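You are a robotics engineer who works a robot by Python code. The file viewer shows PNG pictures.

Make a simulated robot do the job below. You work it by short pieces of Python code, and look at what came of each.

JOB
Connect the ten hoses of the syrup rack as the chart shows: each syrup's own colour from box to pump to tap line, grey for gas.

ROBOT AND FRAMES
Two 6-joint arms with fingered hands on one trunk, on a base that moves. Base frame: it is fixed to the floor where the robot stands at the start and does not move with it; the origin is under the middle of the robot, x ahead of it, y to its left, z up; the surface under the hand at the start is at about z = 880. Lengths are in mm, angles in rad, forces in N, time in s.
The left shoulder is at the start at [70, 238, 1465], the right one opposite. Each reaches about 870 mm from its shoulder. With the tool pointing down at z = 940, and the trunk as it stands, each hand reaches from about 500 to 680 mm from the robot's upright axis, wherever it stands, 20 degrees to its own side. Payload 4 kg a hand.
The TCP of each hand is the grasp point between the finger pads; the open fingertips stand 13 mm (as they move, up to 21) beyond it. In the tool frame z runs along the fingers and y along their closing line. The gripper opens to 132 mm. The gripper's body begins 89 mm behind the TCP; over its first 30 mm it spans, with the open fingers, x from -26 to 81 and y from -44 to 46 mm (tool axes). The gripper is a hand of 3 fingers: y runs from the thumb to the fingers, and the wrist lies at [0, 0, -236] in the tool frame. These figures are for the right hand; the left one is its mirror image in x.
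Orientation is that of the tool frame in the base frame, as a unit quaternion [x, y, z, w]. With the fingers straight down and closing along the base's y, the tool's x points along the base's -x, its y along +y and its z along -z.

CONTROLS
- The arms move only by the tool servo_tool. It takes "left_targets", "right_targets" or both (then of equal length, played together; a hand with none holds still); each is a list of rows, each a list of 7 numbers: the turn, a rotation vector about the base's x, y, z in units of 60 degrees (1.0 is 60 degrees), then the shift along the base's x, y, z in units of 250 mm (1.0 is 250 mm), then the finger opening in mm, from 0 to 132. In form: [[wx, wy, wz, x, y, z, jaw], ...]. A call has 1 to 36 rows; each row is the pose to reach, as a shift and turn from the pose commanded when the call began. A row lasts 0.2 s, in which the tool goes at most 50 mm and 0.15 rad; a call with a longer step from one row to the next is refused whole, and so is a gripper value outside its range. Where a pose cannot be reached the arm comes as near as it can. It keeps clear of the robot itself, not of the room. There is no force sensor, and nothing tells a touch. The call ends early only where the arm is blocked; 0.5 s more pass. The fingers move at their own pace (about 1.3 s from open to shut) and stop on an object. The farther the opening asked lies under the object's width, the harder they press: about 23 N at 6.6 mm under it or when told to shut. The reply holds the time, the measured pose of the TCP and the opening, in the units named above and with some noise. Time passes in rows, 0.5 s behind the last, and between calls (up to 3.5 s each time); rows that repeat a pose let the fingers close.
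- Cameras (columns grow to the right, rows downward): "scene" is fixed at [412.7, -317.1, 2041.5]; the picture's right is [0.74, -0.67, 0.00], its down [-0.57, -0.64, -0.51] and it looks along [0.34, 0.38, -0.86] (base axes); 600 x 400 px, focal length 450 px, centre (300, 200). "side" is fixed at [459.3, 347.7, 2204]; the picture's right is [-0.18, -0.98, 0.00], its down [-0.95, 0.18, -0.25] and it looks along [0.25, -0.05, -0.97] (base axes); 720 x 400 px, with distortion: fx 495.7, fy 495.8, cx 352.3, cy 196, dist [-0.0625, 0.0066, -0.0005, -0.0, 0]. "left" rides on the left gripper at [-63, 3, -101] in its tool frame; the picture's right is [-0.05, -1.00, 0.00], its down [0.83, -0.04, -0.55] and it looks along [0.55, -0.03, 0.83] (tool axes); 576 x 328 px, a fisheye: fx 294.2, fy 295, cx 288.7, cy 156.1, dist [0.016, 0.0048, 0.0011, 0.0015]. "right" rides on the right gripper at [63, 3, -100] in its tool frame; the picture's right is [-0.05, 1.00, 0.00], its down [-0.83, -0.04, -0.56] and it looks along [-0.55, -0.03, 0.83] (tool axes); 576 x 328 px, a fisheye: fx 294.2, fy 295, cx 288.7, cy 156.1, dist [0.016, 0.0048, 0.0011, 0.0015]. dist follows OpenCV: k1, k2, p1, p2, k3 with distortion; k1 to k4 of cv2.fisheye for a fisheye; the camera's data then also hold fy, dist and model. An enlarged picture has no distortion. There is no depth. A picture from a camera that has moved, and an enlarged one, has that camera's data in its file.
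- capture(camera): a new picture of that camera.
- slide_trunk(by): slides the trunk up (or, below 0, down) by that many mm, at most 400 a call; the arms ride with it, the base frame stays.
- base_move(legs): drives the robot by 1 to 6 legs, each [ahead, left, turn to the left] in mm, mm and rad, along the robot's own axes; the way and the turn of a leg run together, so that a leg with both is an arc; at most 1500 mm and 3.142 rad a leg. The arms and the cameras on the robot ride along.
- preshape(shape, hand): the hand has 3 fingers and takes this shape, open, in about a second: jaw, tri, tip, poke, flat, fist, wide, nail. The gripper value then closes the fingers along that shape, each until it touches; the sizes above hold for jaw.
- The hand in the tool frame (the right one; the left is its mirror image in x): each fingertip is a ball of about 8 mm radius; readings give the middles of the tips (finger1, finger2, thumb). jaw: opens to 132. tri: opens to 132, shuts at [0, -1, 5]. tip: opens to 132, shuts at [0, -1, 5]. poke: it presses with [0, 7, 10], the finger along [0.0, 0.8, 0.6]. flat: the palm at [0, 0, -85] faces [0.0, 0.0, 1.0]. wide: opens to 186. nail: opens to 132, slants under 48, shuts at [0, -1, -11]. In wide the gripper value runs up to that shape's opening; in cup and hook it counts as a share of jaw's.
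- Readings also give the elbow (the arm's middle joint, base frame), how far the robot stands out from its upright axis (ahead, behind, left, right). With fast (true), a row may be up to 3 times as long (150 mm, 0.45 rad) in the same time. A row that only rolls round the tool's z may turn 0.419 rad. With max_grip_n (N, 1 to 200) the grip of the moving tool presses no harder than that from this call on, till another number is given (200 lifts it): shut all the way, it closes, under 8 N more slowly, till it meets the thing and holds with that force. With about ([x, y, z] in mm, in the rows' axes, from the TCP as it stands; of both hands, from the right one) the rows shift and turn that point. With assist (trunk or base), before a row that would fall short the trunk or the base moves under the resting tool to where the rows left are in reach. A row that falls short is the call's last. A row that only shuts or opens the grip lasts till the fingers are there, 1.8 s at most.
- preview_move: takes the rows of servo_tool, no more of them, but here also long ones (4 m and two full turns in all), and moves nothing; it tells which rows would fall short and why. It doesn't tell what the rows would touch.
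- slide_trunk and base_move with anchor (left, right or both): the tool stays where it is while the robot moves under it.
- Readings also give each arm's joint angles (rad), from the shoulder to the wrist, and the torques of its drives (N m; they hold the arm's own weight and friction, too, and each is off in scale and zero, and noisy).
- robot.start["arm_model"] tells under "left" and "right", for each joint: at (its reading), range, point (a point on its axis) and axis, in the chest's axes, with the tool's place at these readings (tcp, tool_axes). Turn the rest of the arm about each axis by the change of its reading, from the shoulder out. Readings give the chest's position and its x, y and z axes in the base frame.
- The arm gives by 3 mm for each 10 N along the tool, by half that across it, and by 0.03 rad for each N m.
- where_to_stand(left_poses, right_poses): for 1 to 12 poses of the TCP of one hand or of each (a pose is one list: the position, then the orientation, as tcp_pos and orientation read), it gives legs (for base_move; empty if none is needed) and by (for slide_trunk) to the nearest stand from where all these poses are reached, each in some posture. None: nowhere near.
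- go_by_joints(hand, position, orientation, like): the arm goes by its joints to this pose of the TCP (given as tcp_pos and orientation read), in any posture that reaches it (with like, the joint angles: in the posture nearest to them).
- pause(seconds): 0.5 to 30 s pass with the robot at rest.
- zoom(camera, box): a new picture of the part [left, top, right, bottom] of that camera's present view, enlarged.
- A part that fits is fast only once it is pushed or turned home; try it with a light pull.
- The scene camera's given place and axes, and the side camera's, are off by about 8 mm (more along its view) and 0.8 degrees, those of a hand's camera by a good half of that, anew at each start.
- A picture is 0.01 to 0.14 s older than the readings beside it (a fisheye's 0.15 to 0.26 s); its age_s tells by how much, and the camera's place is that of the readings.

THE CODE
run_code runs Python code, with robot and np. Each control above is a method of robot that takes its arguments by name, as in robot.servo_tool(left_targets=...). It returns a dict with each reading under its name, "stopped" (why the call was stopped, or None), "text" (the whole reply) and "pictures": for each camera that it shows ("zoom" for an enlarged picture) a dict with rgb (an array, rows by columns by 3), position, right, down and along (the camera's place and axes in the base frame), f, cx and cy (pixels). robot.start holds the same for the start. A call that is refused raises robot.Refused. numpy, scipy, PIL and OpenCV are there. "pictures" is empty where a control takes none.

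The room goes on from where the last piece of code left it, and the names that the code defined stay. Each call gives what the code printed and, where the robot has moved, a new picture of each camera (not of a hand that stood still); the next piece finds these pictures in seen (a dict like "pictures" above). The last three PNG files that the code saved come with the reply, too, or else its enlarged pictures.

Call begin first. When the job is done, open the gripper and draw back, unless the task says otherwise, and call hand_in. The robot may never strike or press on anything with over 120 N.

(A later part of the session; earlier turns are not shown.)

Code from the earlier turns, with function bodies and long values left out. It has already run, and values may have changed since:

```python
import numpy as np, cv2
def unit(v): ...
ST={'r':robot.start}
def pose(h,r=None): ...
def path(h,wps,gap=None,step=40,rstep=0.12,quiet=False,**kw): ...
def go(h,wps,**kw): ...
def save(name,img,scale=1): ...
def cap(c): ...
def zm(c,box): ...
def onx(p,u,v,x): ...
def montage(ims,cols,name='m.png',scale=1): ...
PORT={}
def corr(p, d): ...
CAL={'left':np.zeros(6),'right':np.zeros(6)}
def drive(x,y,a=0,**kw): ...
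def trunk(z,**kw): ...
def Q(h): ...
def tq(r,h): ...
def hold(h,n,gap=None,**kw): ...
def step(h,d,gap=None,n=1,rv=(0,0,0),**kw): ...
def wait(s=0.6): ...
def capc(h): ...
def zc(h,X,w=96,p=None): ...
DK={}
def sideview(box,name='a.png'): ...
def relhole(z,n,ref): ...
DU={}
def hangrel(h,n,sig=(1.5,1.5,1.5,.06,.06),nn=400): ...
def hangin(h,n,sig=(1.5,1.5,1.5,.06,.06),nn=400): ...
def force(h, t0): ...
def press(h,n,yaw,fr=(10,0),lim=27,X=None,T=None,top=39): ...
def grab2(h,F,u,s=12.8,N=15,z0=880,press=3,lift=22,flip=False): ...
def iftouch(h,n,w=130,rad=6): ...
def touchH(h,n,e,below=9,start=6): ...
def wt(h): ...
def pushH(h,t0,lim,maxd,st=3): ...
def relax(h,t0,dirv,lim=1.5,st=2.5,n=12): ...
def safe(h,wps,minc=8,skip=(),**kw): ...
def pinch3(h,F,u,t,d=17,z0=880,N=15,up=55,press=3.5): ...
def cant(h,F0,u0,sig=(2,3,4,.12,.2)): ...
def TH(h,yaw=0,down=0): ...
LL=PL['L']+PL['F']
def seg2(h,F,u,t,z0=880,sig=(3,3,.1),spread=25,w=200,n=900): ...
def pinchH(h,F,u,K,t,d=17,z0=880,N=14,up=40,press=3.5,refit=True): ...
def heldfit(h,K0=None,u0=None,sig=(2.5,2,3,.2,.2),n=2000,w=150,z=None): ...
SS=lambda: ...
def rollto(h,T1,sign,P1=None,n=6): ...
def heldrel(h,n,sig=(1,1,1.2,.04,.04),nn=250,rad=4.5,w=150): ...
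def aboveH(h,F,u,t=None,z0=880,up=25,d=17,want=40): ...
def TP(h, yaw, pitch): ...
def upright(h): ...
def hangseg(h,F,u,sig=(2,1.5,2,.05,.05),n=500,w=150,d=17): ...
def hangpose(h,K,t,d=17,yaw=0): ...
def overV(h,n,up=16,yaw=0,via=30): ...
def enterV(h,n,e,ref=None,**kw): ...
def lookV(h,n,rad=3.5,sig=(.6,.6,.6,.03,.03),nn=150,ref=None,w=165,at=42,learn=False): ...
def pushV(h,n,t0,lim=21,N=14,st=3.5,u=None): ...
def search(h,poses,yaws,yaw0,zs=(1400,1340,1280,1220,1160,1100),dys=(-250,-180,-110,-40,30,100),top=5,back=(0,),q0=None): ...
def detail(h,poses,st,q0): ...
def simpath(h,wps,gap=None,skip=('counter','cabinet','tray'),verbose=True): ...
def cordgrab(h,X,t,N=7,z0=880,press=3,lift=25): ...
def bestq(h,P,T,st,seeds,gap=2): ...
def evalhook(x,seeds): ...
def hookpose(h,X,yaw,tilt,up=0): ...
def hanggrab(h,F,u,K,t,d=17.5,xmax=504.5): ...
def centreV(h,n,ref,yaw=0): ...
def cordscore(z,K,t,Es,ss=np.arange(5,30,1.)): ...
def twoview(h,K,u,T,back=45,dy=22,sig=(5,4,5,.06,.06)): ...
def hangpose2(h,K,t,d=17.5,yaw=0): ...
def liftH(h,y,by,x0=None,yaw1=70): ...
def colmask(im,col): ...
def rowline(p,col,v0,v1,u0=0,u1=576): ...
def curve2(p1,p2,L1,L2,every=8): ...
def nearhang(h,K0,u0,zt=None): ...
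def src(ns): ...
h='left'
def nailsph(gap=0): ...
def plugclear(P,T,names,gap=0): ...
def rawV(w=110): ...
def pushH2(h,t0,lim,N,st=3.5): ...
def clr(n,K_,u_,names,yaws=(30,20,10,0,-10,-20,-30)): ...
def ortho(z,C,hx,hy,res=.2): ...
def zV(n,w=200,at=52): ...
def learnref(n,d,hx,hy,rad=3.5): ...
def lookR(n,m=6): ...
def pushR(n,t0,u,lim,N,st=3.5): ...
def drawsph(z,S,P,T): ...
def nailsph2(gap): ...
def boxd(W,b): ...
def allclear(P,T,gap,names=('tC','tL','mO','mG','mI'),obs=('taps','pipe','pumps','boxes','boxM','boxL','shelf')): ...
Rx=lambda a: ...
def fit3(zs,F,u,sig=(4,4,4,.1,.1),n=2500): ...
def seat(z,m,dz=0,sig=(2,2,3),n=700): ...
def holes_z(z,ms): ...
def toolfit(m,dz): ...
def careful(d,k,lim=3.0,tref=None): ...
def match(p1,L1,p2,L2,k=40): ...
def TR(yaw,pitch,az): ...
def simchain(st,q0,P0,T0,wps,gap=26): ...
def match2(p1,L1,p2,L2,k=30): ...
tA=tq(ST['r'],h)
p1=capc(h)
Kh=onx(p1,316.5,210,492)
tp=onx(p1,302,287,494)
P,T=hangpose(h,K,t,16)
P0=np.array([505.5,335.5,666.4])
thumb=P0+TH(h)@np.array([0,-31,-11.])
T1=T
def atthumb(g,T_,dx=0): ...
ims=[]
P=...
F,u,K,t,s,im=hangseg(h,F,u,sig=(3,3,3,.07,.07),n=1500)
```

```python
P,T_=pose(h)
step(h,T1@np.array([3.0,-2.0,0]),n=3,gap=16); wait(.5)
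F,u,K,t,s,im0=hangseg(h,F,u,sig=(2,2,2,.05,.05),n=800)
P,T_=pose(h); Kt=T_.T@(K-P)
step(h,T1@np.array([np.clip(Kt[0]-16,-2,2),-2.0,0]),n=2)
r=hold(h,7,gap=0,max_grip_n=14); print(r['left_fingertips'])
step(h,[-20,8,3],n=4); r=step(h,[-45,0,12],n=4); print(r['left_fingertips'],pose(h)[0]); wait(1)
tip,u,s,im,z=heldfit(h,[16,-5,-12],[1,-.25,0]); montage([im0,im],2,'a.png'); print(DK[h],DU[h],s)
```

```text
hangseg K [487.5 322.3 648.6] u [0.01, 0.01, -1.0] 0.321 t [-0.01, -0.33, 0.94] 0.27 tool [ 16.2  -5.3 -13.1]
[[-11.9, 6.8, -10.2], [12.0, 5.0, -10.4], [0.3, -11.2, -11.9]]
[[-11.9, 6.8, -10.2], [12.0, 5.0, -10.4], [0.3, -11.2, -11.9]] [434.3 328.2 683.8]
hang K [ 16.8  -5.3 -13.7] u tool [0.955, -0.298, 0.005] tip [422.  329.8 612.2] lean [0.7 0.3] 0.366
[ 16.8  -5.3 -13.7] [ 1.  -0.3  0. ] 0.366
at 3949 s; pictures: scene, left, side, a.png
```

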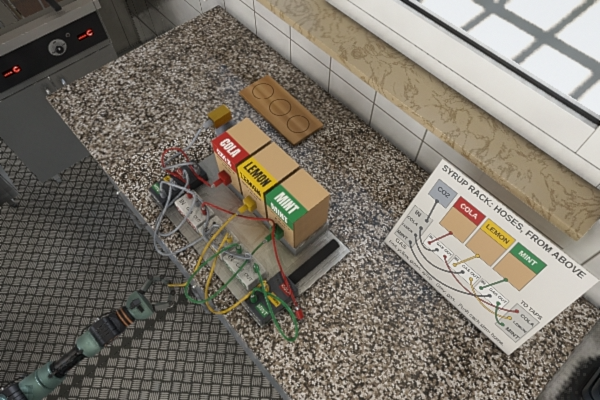

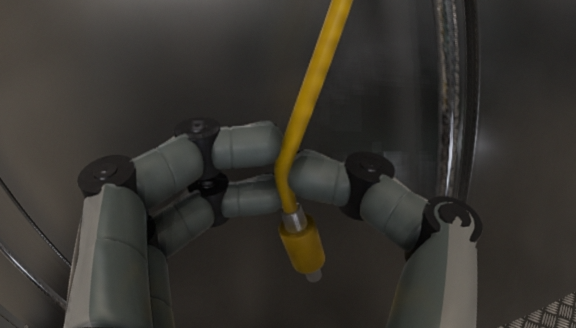

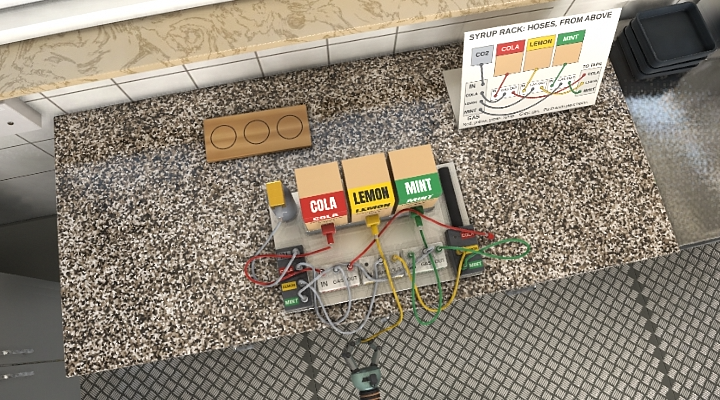

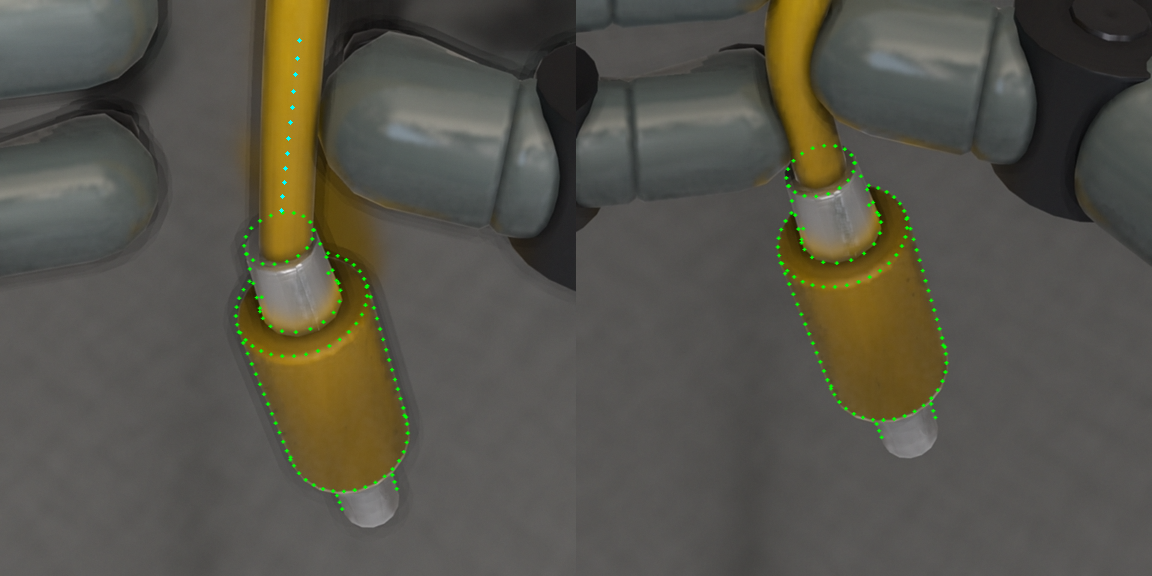

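```python
go(h,[([390,300,700],TH(h)),([380,235,705],TH(h))],step=12); wait(.5)
tip,u,s,im,z=heldfit(h,[16.8,-5.3,-13.5],[1,-.1,0]); print(DK[h],DU[h],s)
trunk(1060); print(pose(h)[0]); a=cap('left')['rgb']
trunk(1160); print(pose(h)[0]); b=cap('left')['rgb']
montage([a,b],2,'a.png'); save('b.png',im); sideview([300,190,480,400],'c.png')
```

```text
hang K [ 16.5  -6.  -13.7] u tool [0.998, 0.067, -0.012] tip [367.7 234.3 635.3] lean [-0.8  3.8] 0.44
[ 16.5  -6.  -13.7] [ 1.   0.1 -0. ] 0.44
[382.  235.5 829.9]
[382.1 236.  934. ]
at 3965 s; pictures: scene, right, left, side, a.png, b.png, c.png
```

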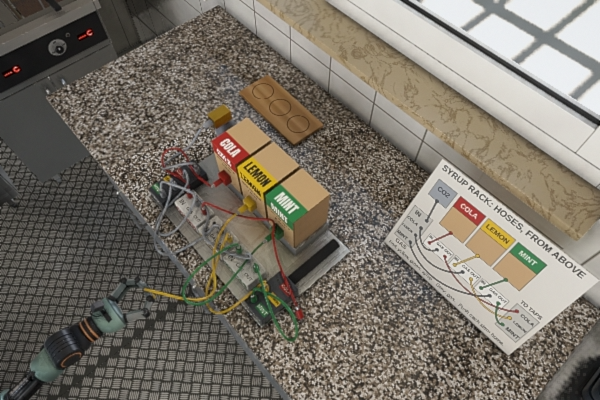

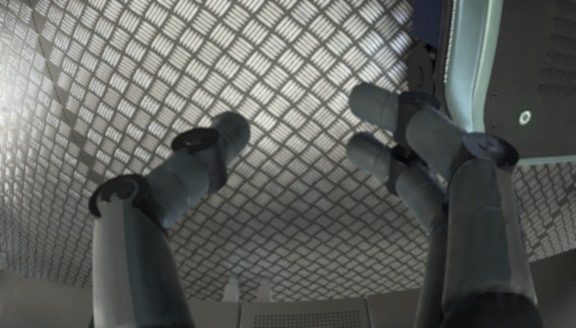

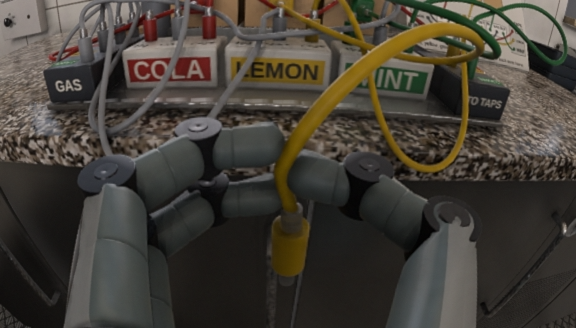

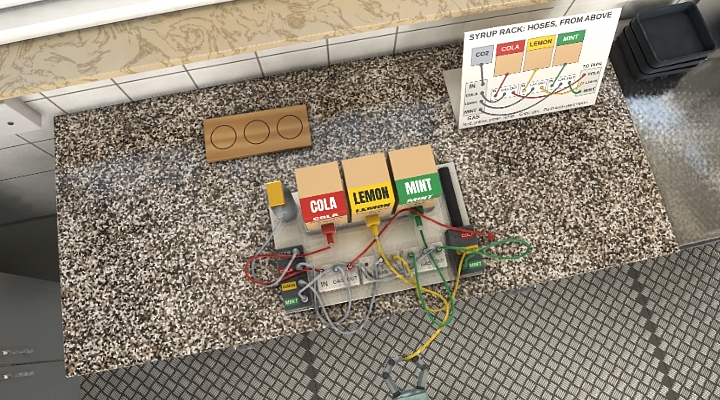

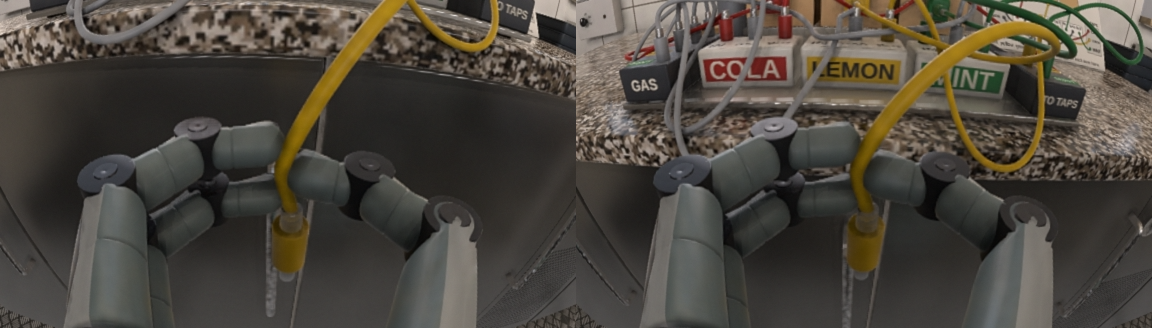

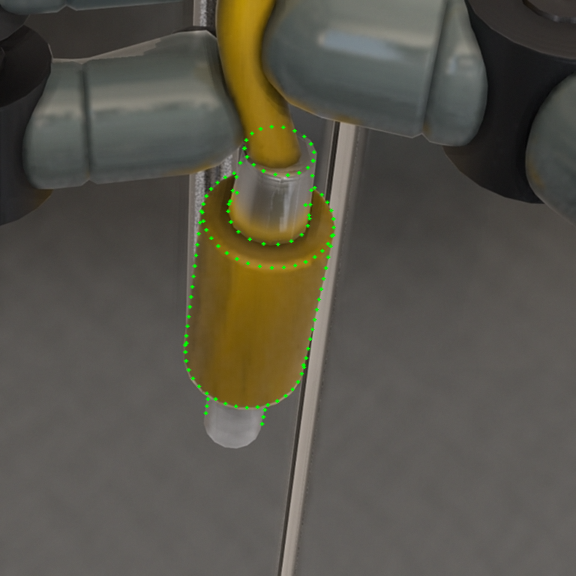

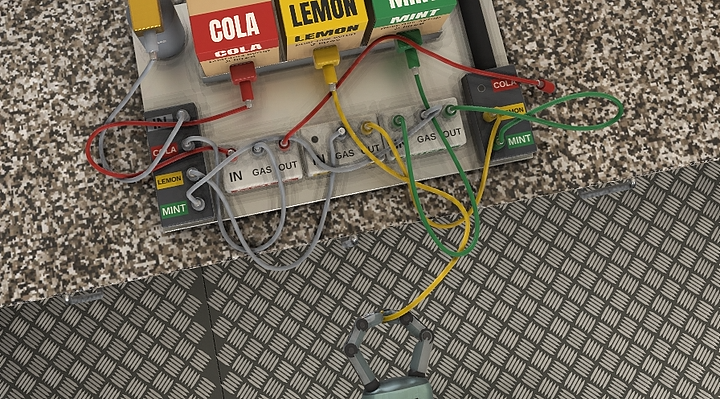

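```python
go(h,[([345,300,945],TH(h)),([340,370,965],TH(h))],step=12); wait(.5); print(pose(h)[0])
sideview([300,190,480,400],'c.png')
z=zm('scene',[90,170,290,370]); save('b.png',z['pictures']['zoom']['rgb'] if 'pictures' in z else z['rgb'])
```

```text
[338.9 371.4 966.6]
at 3972 s; pictures: scene, left, side, c.png, b.png
```

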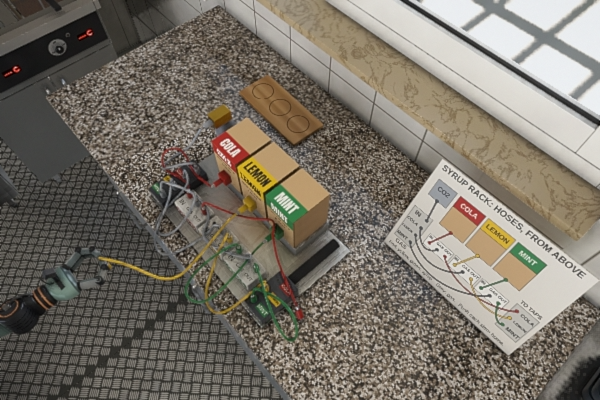

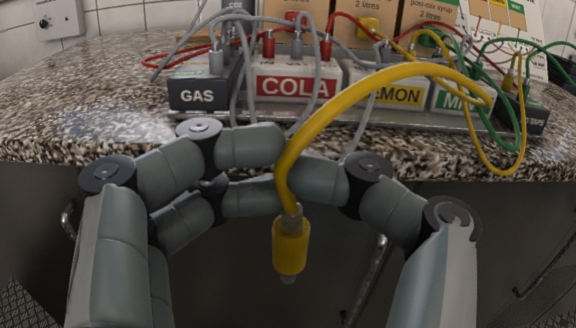

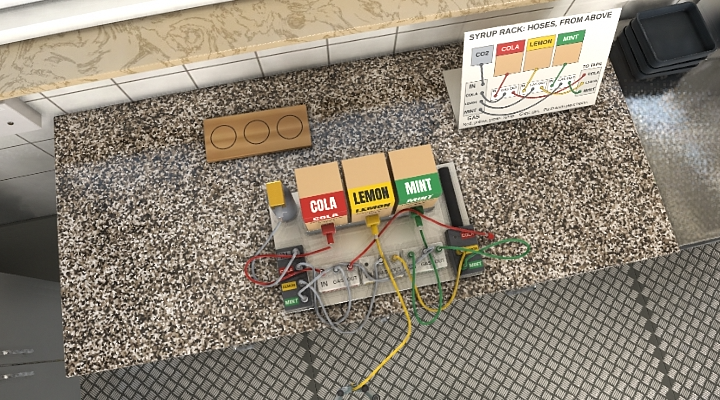

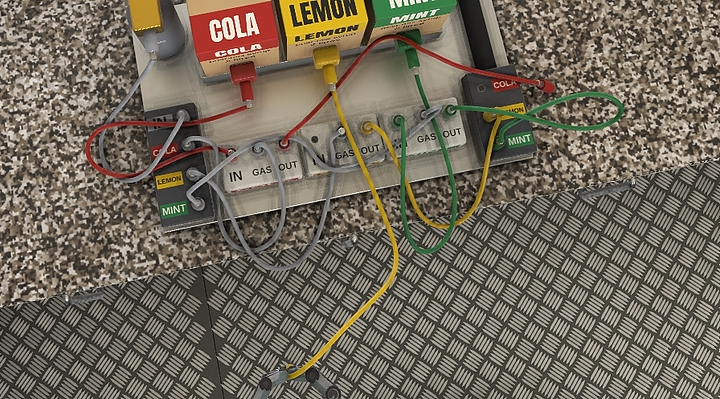

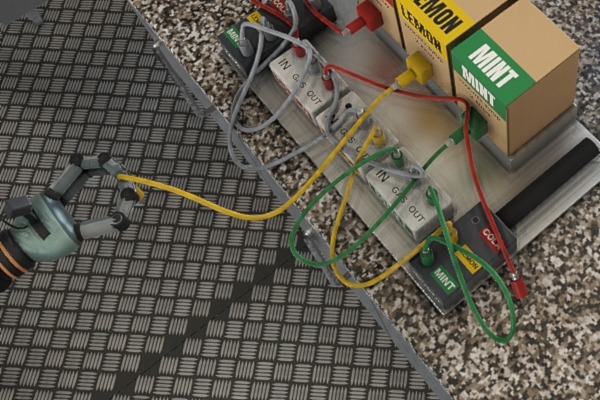

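```python
go(h,[([350,365,1030],TH(h)),([385,350,1095],TH(h))],step=12); wait(.5); print(pose(h)[0])
tip,u,s,im,z=heldfit(h,[16.5,-6,-13.7],[1,0,0])
clr('lI',DK[h],DU[h],['cO','lG'])
clr('lI',DK[h],[1,-.1,0],['cO','lG'])
sideview([300,190,480,400],'c.png')
z=zm('scene',[90,150,290,350]); save('b.png',z['pictures']['zoom']['rgb'] if 'pictures' in z else z['rgb'])
```

```text
[ 386.2  347.7 1093. ]
hang K [ 16.6  -6.  -14.5] u tool [0.999, -0.037, 0.022] tip [ 372.5  339.3 1022.8] lean [ 1.5 -2.1] 0.39
30 [623.4 289.9 983.4] {'cO': 10.5, 'lG': 1.3}
20 [625.4 287.9 983.4] {'cO': 5.4, 'lG': 1.4}
10 [627.  285.7 983.4] {'cO': -0.3, 'lG': 1.7}
0 [628.1 283.2 983.4] {'cO': -5.5, 'lG': 2.8}
-10 [628.8 280.5 983.4] {'cO': -6.9, 'lG': 5.3}
-20 [629.1 277.8 983.4] {'cO': -5.6, 'lG': 8.8}
-30 [628.8 275.  983.4] {'cO': -2.4, 'lG': 12.2}
30 [623.7 288.8 984. ] {'cO': 11.2, 'lG': -0.8}
20 [625.4 286.8 984. ] {'cO': 6.4, 'lG': -0.7}
10 [626.8 284.6 984. ] {'cO': 1.0, 'lG': -0.4}
0 [627.8 282.1 984. ] {'cO': -3.7, 'lG': 0.9}
-10 [628.3 279.5 984. ] {'cO': -4.9, 'lG': 3.8}
-20 [628.4 276.9 984. ] {'cO': -3.9, 'lG': 7.7}
-30 [628.  274.3 984. ] {'cO': -1.2, 'lG': 11.4}
at 3979 s; pictures: scene, left, side, c.png, b.png
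```

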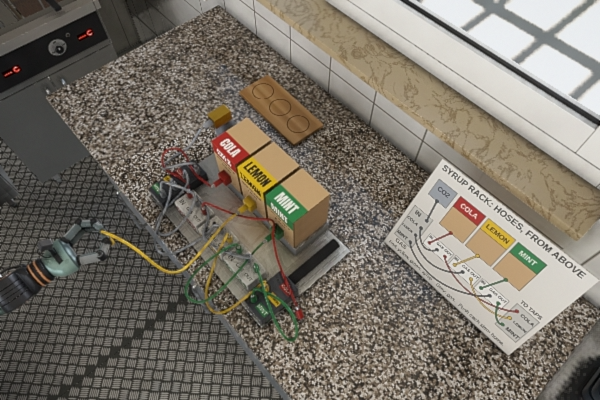

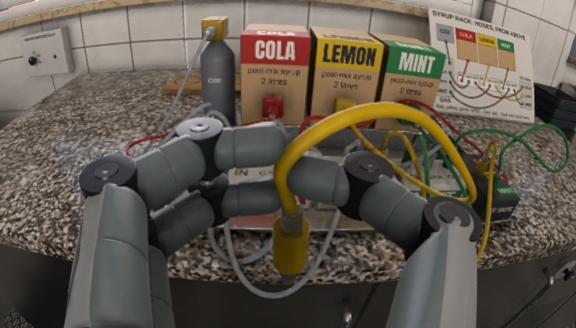

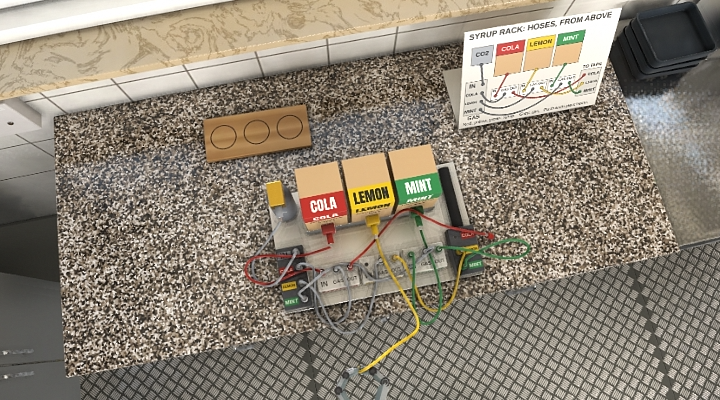

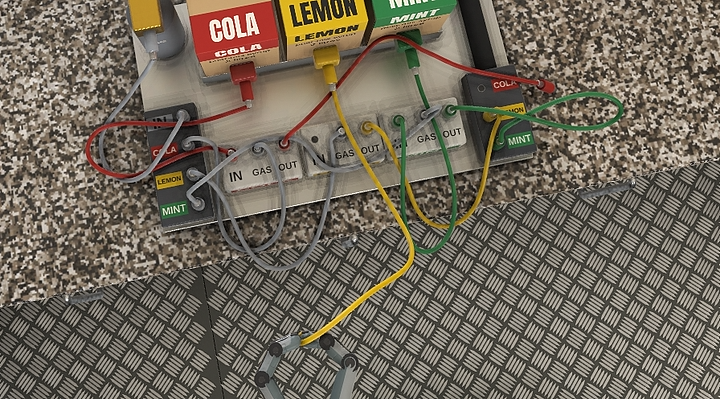

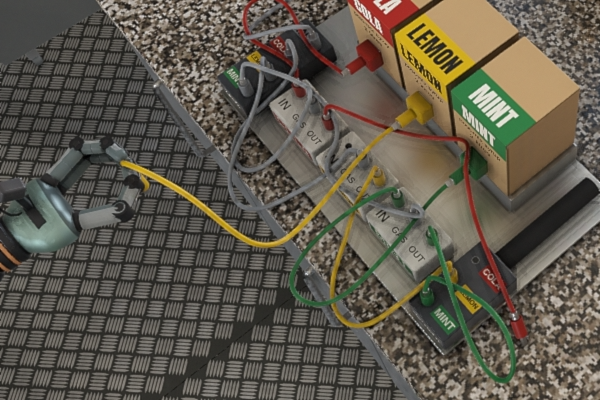

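```python
drive(-130,-20,0); print(pose(h)[0]); a=corr(zm('side',[300,190,480,400]),CAL['side'])['rgb'] if False else None
sideview([300,190,480,400],'a.png')
drive(-30,-70,0); print(pose(h)[0])
sideview([300,190,480,400],'c.png')
z=zm('scene',[110,150,310,350]); save('b.png',z['pictures']['zoom']['rgb'] if 'pictures' in z else z['rgb'])
```

```text
base [-129.1, -19.9, -0.006] None
[ 494.2  319.8 1092.6]
base [-32.9, -72.0, -0.006] None
[ 595.1  268.4 1093. ]
at 3989 s; pictures: scene, right, left, side, a.png, c.png, b.png
```

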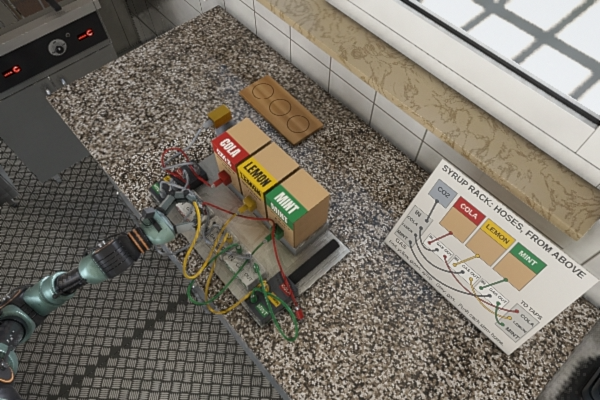

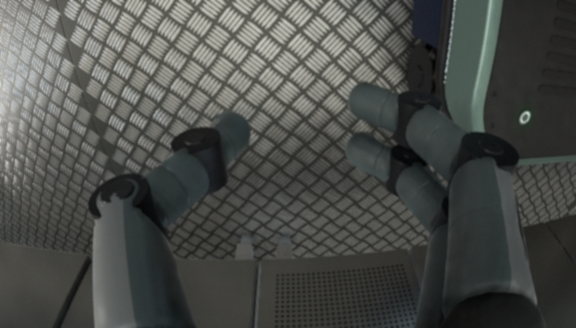

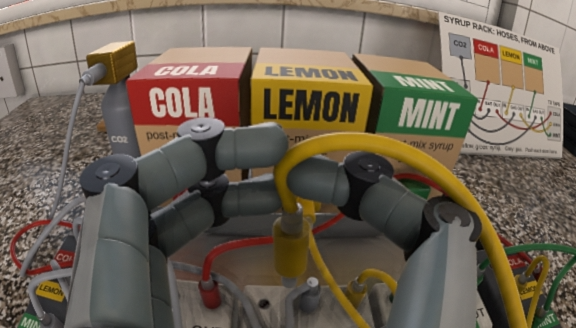

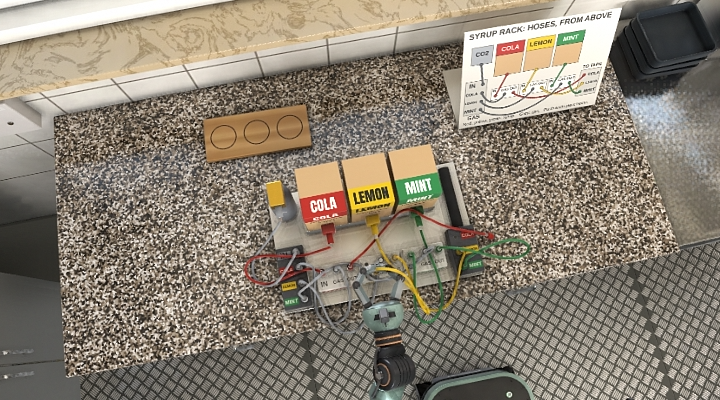

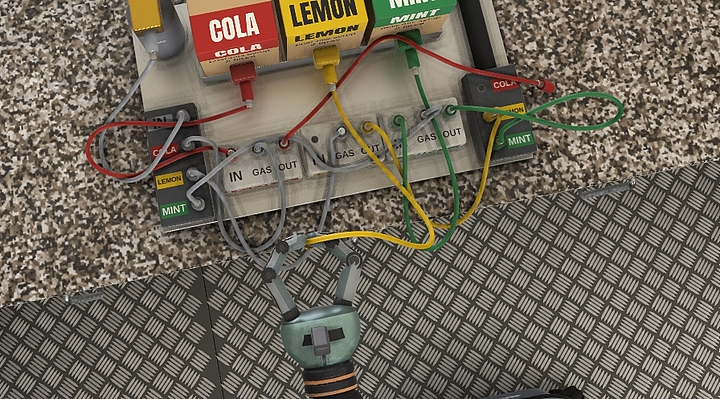

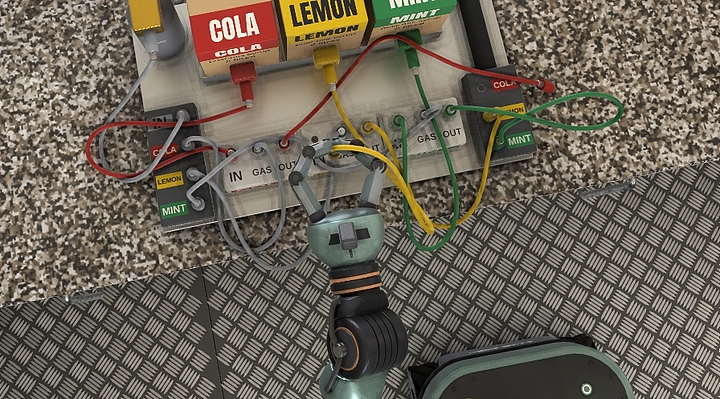

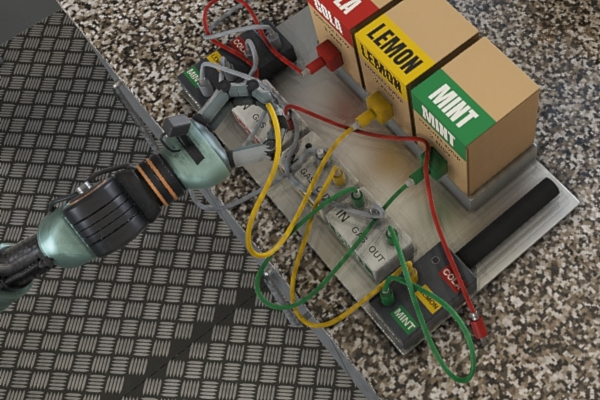

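```python
r=hold(h,4,gap=0,max_grip_n=21); wait(.5)
z0=zc(h,PORT['lI']+[0,0,10],200); save('b.png',z0['rgb'])
tip,u,s,im,z=heldfit(h,sig=(1.5,1.5,2,.12,.12),n=1000)
clr('lI',DK[h],DU[h],['cO','lG'],(25,20,15))
e,w,u,s,im=overV(h,'lI',up=45,yaw=20,via=20); save('a.png',im); print(pose(h)[0],Q(h))
sideview([300,190,480,400],'c.png')
```

```text
hang K [ 16.   -7.  -14.1] u tool [1.0, 0.016, 0.001] tip [ 579.5  264.  1023.7] lean [0.3 1. ] 0.386
25 [623.  290.4 982.8] {'cO': 7.6, 'lG': 1.7}
20 [624.1 289.5 982.8] {'cO': 4.8, 'lG': 2.3}
15 [625.  288.5 982.8] {'cO': 2.2, 'lG': 3.2}
hang K [ 16.1  -7.  -14.1] u tool [1.0, 0.015, 0.002] tip [ 579.5  264.  1023.6] lean [0.4 1. ] 0.369
hang K [ 15.9  -7.2 -14.1] u tool [0.999, 0.033, -0.001] tip [613.6 277.1 978.5] lean [-0.6  0.7] 0.355
   hole-tip [ -0.5  -0.6 -47.7] if touching [-22.3  -6.    0. ] ring 0.48 seen 1.0 dX [-0.1 -1.2  0. ]
[ 624.9  288.2 1046.3] [ 0.2  0.2  0.   2.1 -0.4 -0.8  2.1]
at 3996 s; pictures: scene, left, side, b.png, a.png, c.png
```

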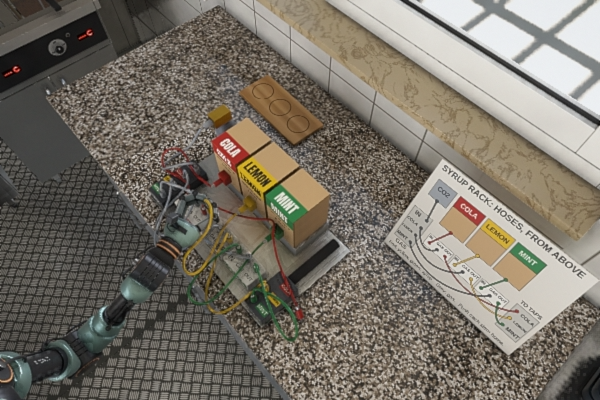

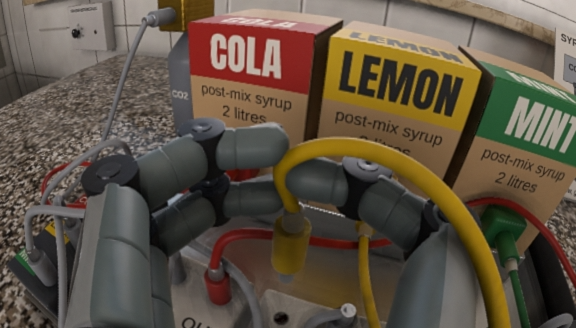

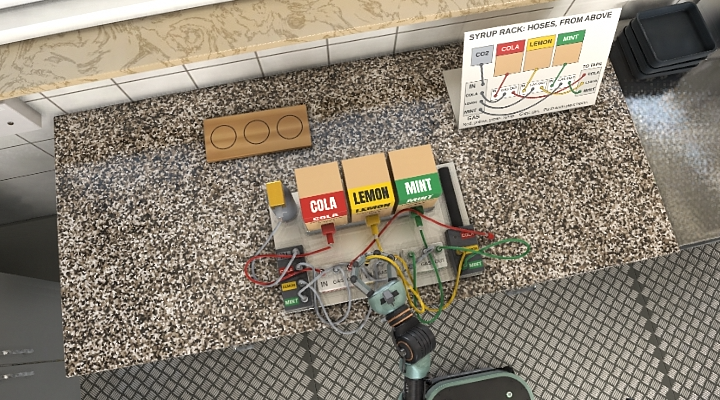

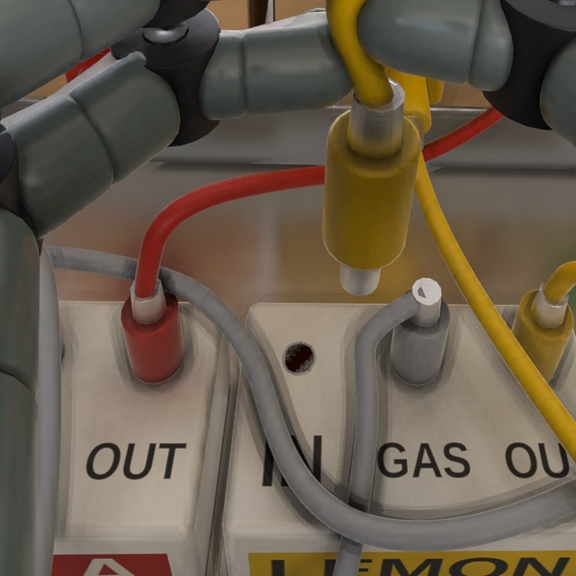

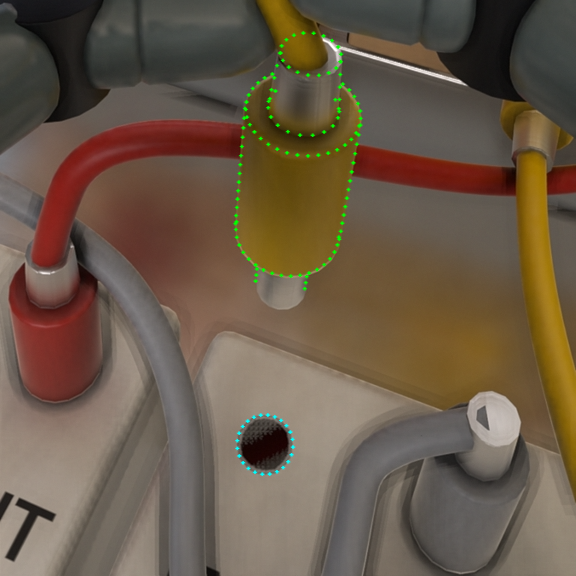

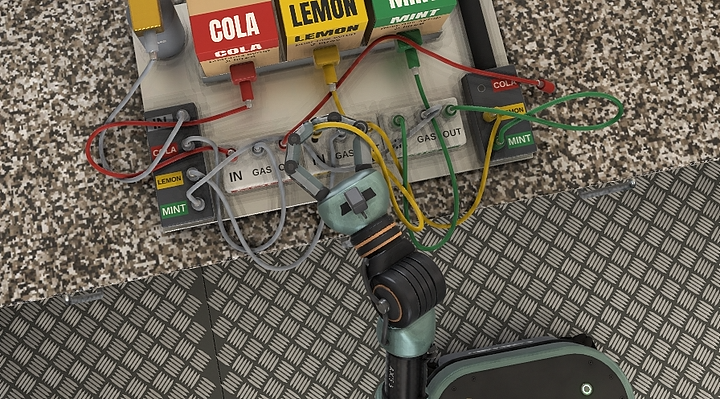

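```python
ims=[]
step(h,[e[0],e[1],e[2]+25],n=4); e,w,u,s,im=lookV(h,'lI',rad=4); ims.append(im)
step(h,[e[0]*.7,e[1]*.7,e[2]+13],n=4); e,w,u,s,im=lookV(h,'lI'); ims.append(im)
step(h,[e[0]*.7,e[1]*.7,e[2]+6],n=3); e,w,u,s,im=lookV(h,'lI'); ims.append(im)
montage(ims,3,'a.png'); print(pose(h)[0])
```

```text
hang K [ 16.   -7.2 -14.1] u tool [1.0, 0.019, -0.006] tip [610.5 275.9 958.2] lean [-0.6 -0.1] 0.344
   hole-tip [  1.9   1.2 -27.4] if touching [-12.6  -2.5   0. ] ring 0.47 seen 1.0 dX [-0.9 -0.7  0. ]
hang K [ 16.1  -7.2 -14. ] u tool [1.0, 0.013, 0.008] tip [615.  277.  943.3] lean [ 0.3 -0.1] 0.354
   hole-tip [ -0.4   0.2 -12.5] if touching [-7.5 -1.6  0. ] ring 0.37 seen 1.0 dX [ 1.3 -0.6  0. ]
hang K [ 16.2  -7.2 -13.9] u tool [1.0, 0.02, 0.009] tip [613.4 277.8 936.5] lean [0.2 0.2] 0.375
   hole-tip [ 0.3 -1.  -5.7] if touching [-3.2 -1.8  0. ] ring 0.33 seen 0.65 dX [ 0.4 -1.   0. ]
[ 623.8  289.5 1004.6]
at 4002 s; pictures: scene, left, side, a.png
```

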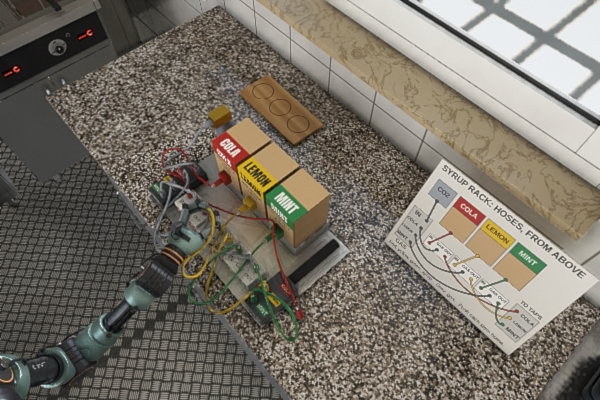

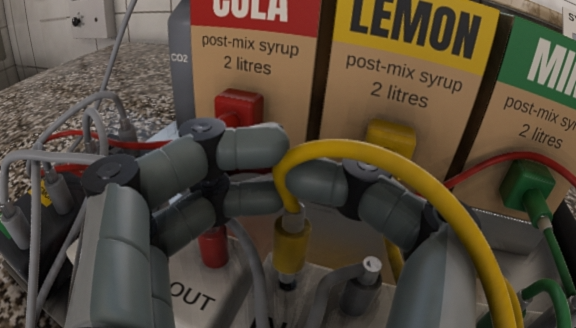

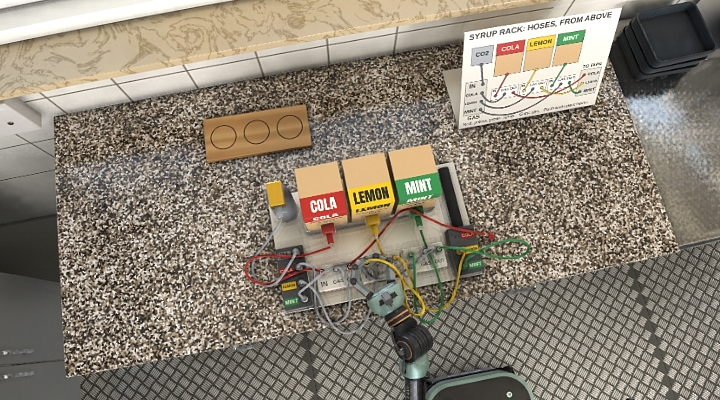

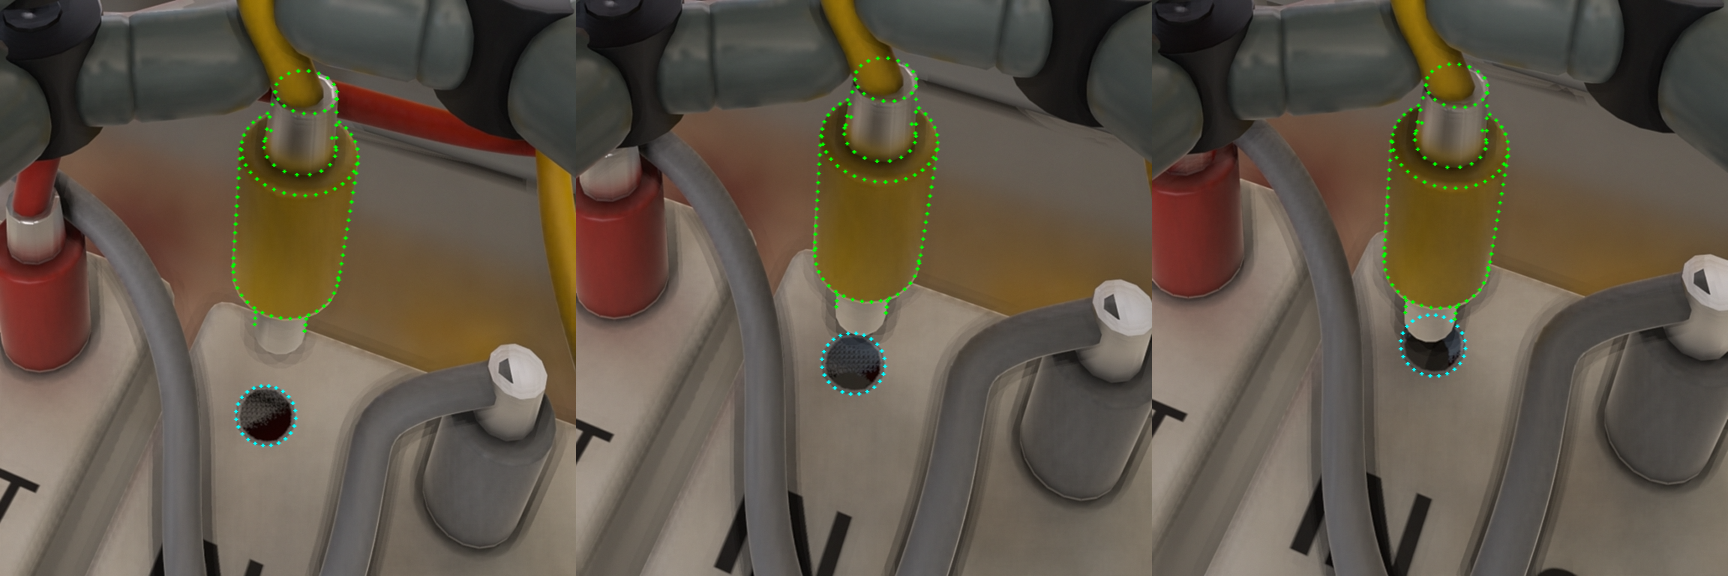

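```python
ims=[]; t0=tq(ST['r'],h)
step(h,[e[0],e[1]-.2,-3],n=3); e,w,u,s,im=lookV(h,'lI'); ims.append(im); print(force(h,t0))
step(h,[e[0]*.7,e[1]*.7,-3],n=3); e,w,u,s,im=lookV(h,'lI'); ims.append(im); print(force(h,t0))
step(h,[0,0,-3],n=3); e,w,u,s,im=lookV(h,'lI'); ims.append(im); print(force(h,t0))
montage(ims,3,'a.png'); print(pose(h)[0])
```

```text
hang K [ 16.3  -7.2 -13.9] u tool [0.999, 0.033, -0.013] tip [613.4 276.6 933.8] lean [-1.3  0.5] 0.368
   hole-tip [ 0.4 -0.6 -2.9] if touching [-1.4 -1.1  0. ] ring 0.32 seen 0.58 dX [ 0.5 -1.8  0. ]
[1.2 1.3 0.6]
hang K [ 16.3  -7.2 -13.8] u tool [1.0, 0.014, -0.006] tip [614.5 277.  931.2] lean [-0.4 -0.3] 0.371
   hole-tip [ 2.3  0.9 -0.3] if touching [2.1 0.8 0. ] ring 0.38 seen 0.42 dX [3.5 0.  0. ]
[0.8 0.1 0.3]
hang K [ 16.   -7.5 -13.6] u tool [0.999, 0.03, -0.016] tip [614.1 277.3 928. ] lean [-1.4  0.4] 0.378
   hole-tip [1.2 0.2 2.9] if touching [3.  0.6 0. ] ring 0.39 seen 0.42 dX [ 2.  -0.3  0. ]
[2.6 1.  1.6]
[625.5 288.9 995.8]
at 4009 s; pictures: scene, left, side, a.png
```

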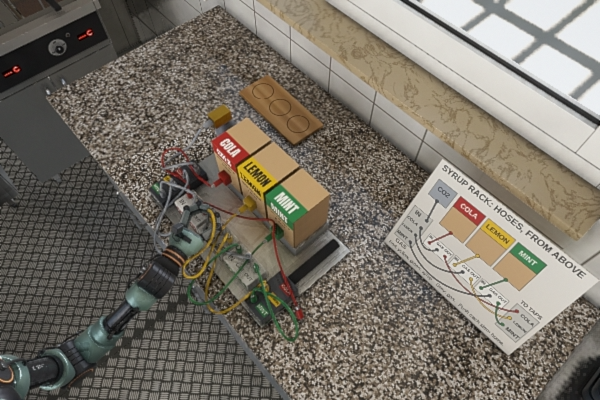

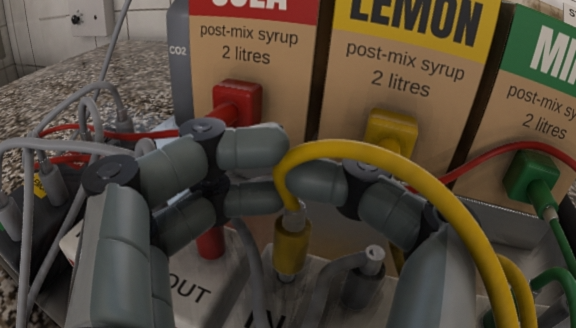

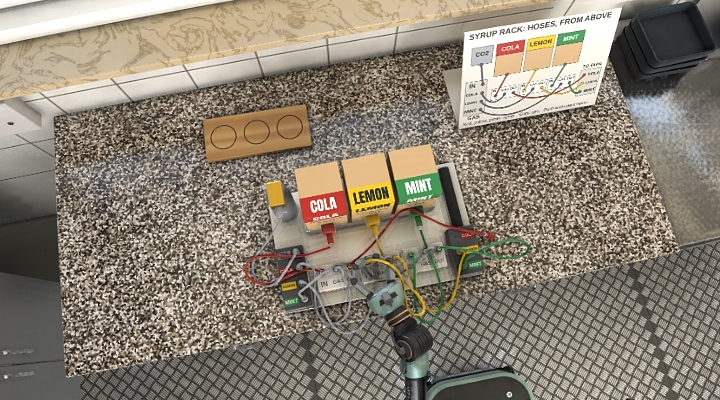

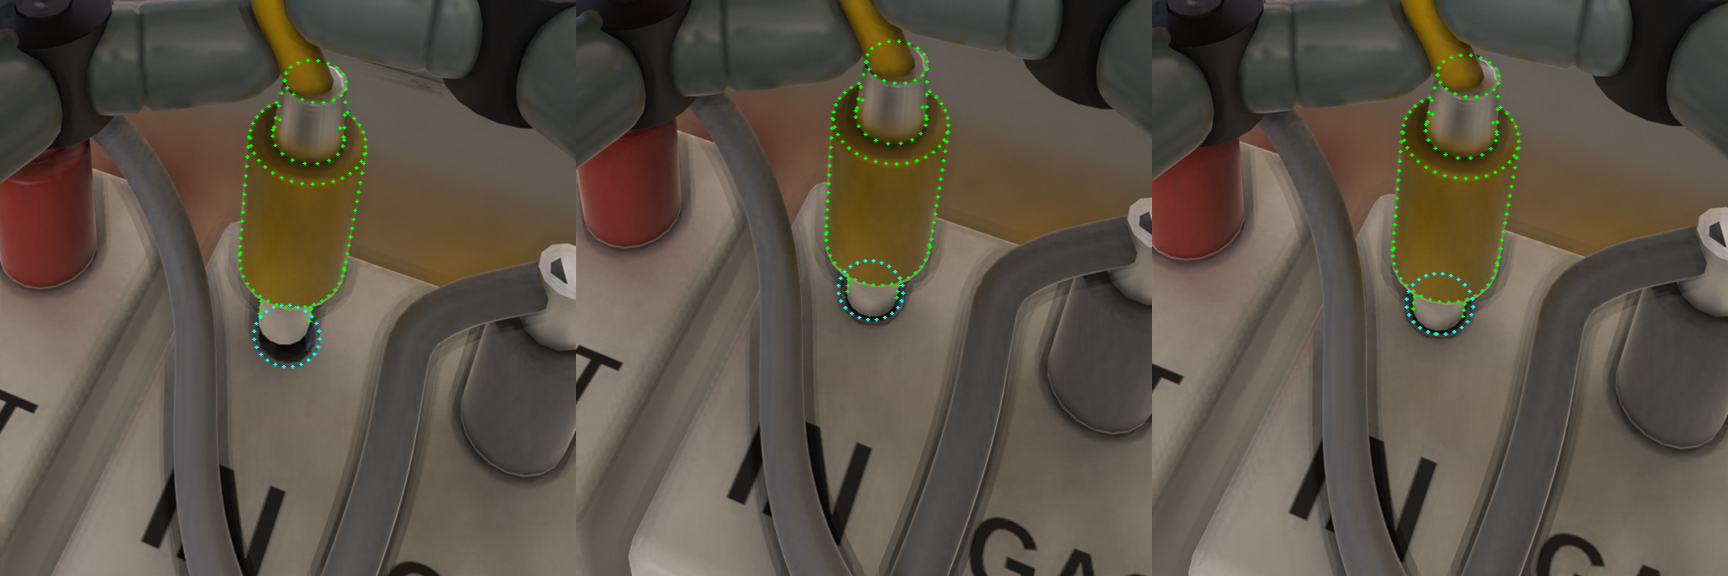

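```python
ims,d,res=pushV(h,'lI',t0,u=u,lim=19,N=5); montage(ims,5,'a.png')
```

```text
depth 4.4 force [0.4 0.  3.5] lean [-1.   1.3] K [ 15.3  -8.3 -13.1] 0.363
   depth 9.0 force [2.8 1.1 3. ] lean [-0.8  0.2] K [ 14.8  -8.1 -13.7] 0.387
   depth 9.7 force [2.9 1.3 5.2] lean [-0.4  0.9] K [ 13.9  -8.3 -13.6] 0.383
   depth 10.3 force [1.2 1.6 8.1] lean [-0.3  2.5] K [ 13.1  -9.  -13.4] 0.343
   depth 11.4 force [1.8 1.8 9.7] lean [-0.7  2.2] K [ 11.6  -9.9 -12.8] 0.322
more
at 4016 s; pictures: scene, left, side, a.png
```

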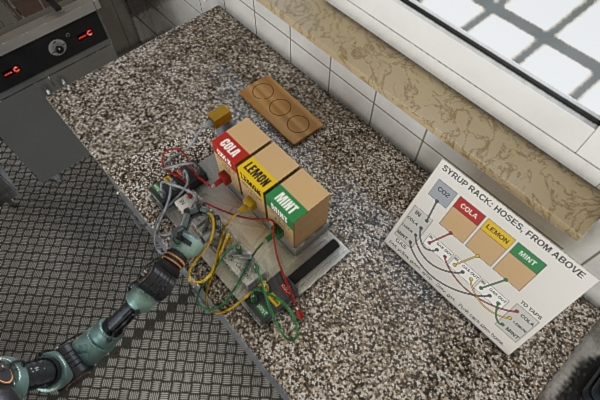

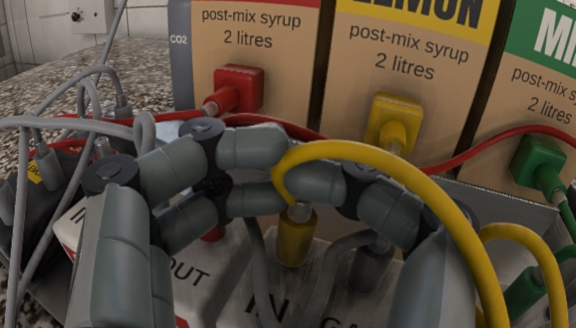

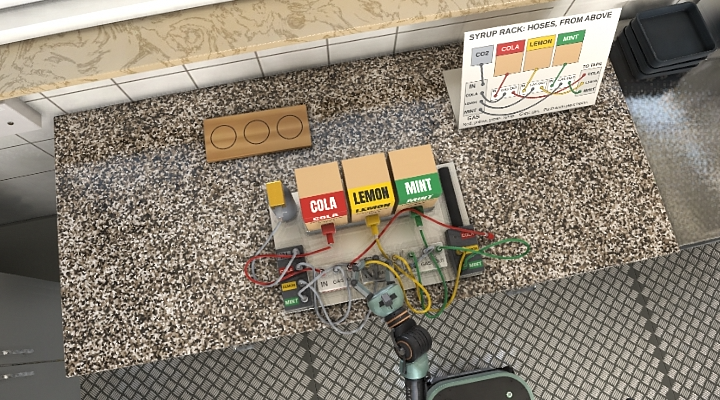

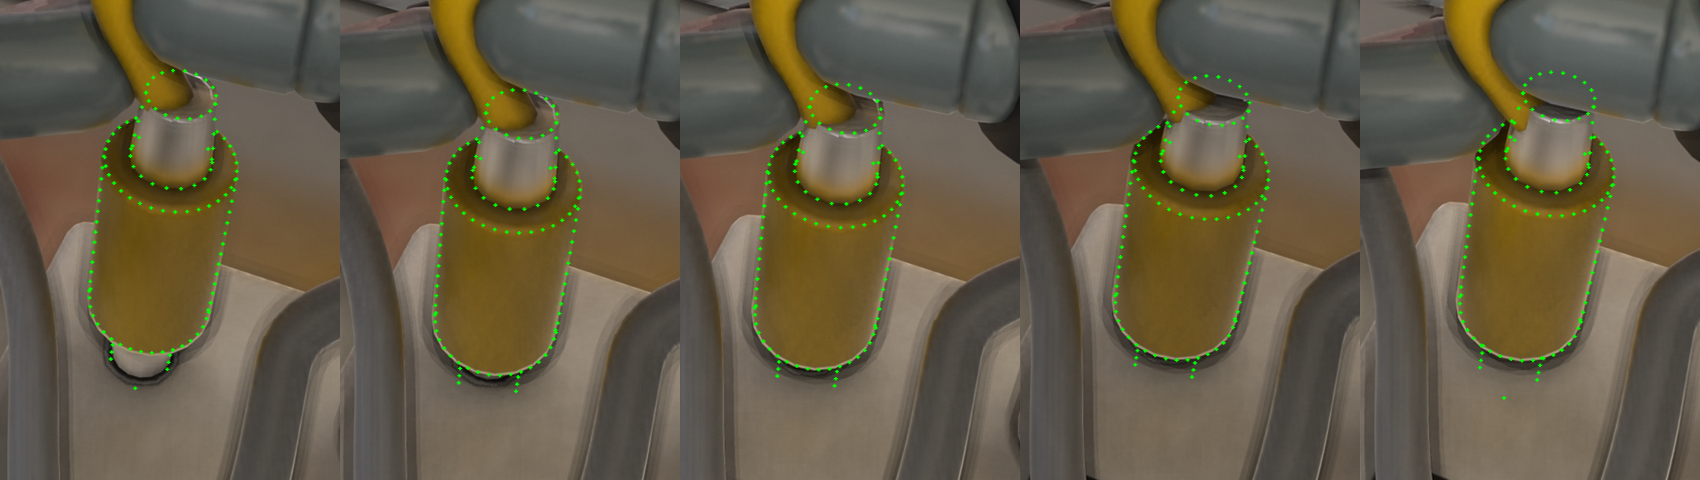

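```python
P,T=pose(h); print(P,plugclear(P,T,['cO','lG']),plugclear(P-[0,0,6],T,['cO','lG']))
u=T@DU[h]
ims,d,res=pushV(h,'lI',t0,u=u,lim=19,N=3,st=3); montage(ims,5,'a.png'); P,T=pose(h); print(P,plugclear(P,T,['cO','lG']))
```

```text
[622.8 289.2 982.8] {'cO': np.float64(5.9), 'lG': np.float64(2.8)} {'cO': np.float64(5.2), 'lG': np.float64(-2.5)}
   depth 11.3 force [ 2.9  2.1 11.9] lean [-1.7  2. ] K [ 10.5 -10.4 -12.1] 0.319
   depth 11.2 force [ 2.   1.3 13.2] lean [-1.4  1.8] K [  9.8 -10.8 -12.3] 0.305
   depth 14.3 force [ 3.4  0.8 13. ] lean [-0.9  1.5] K [  9.3 -10.8 -13. ] 0.29
more
[622.4 290.  977.6] {'cO': np.float64(5.3), 'lG': np.float64(-1.7)}
at 4020 s; pictures: scene, left, side, a.png
```

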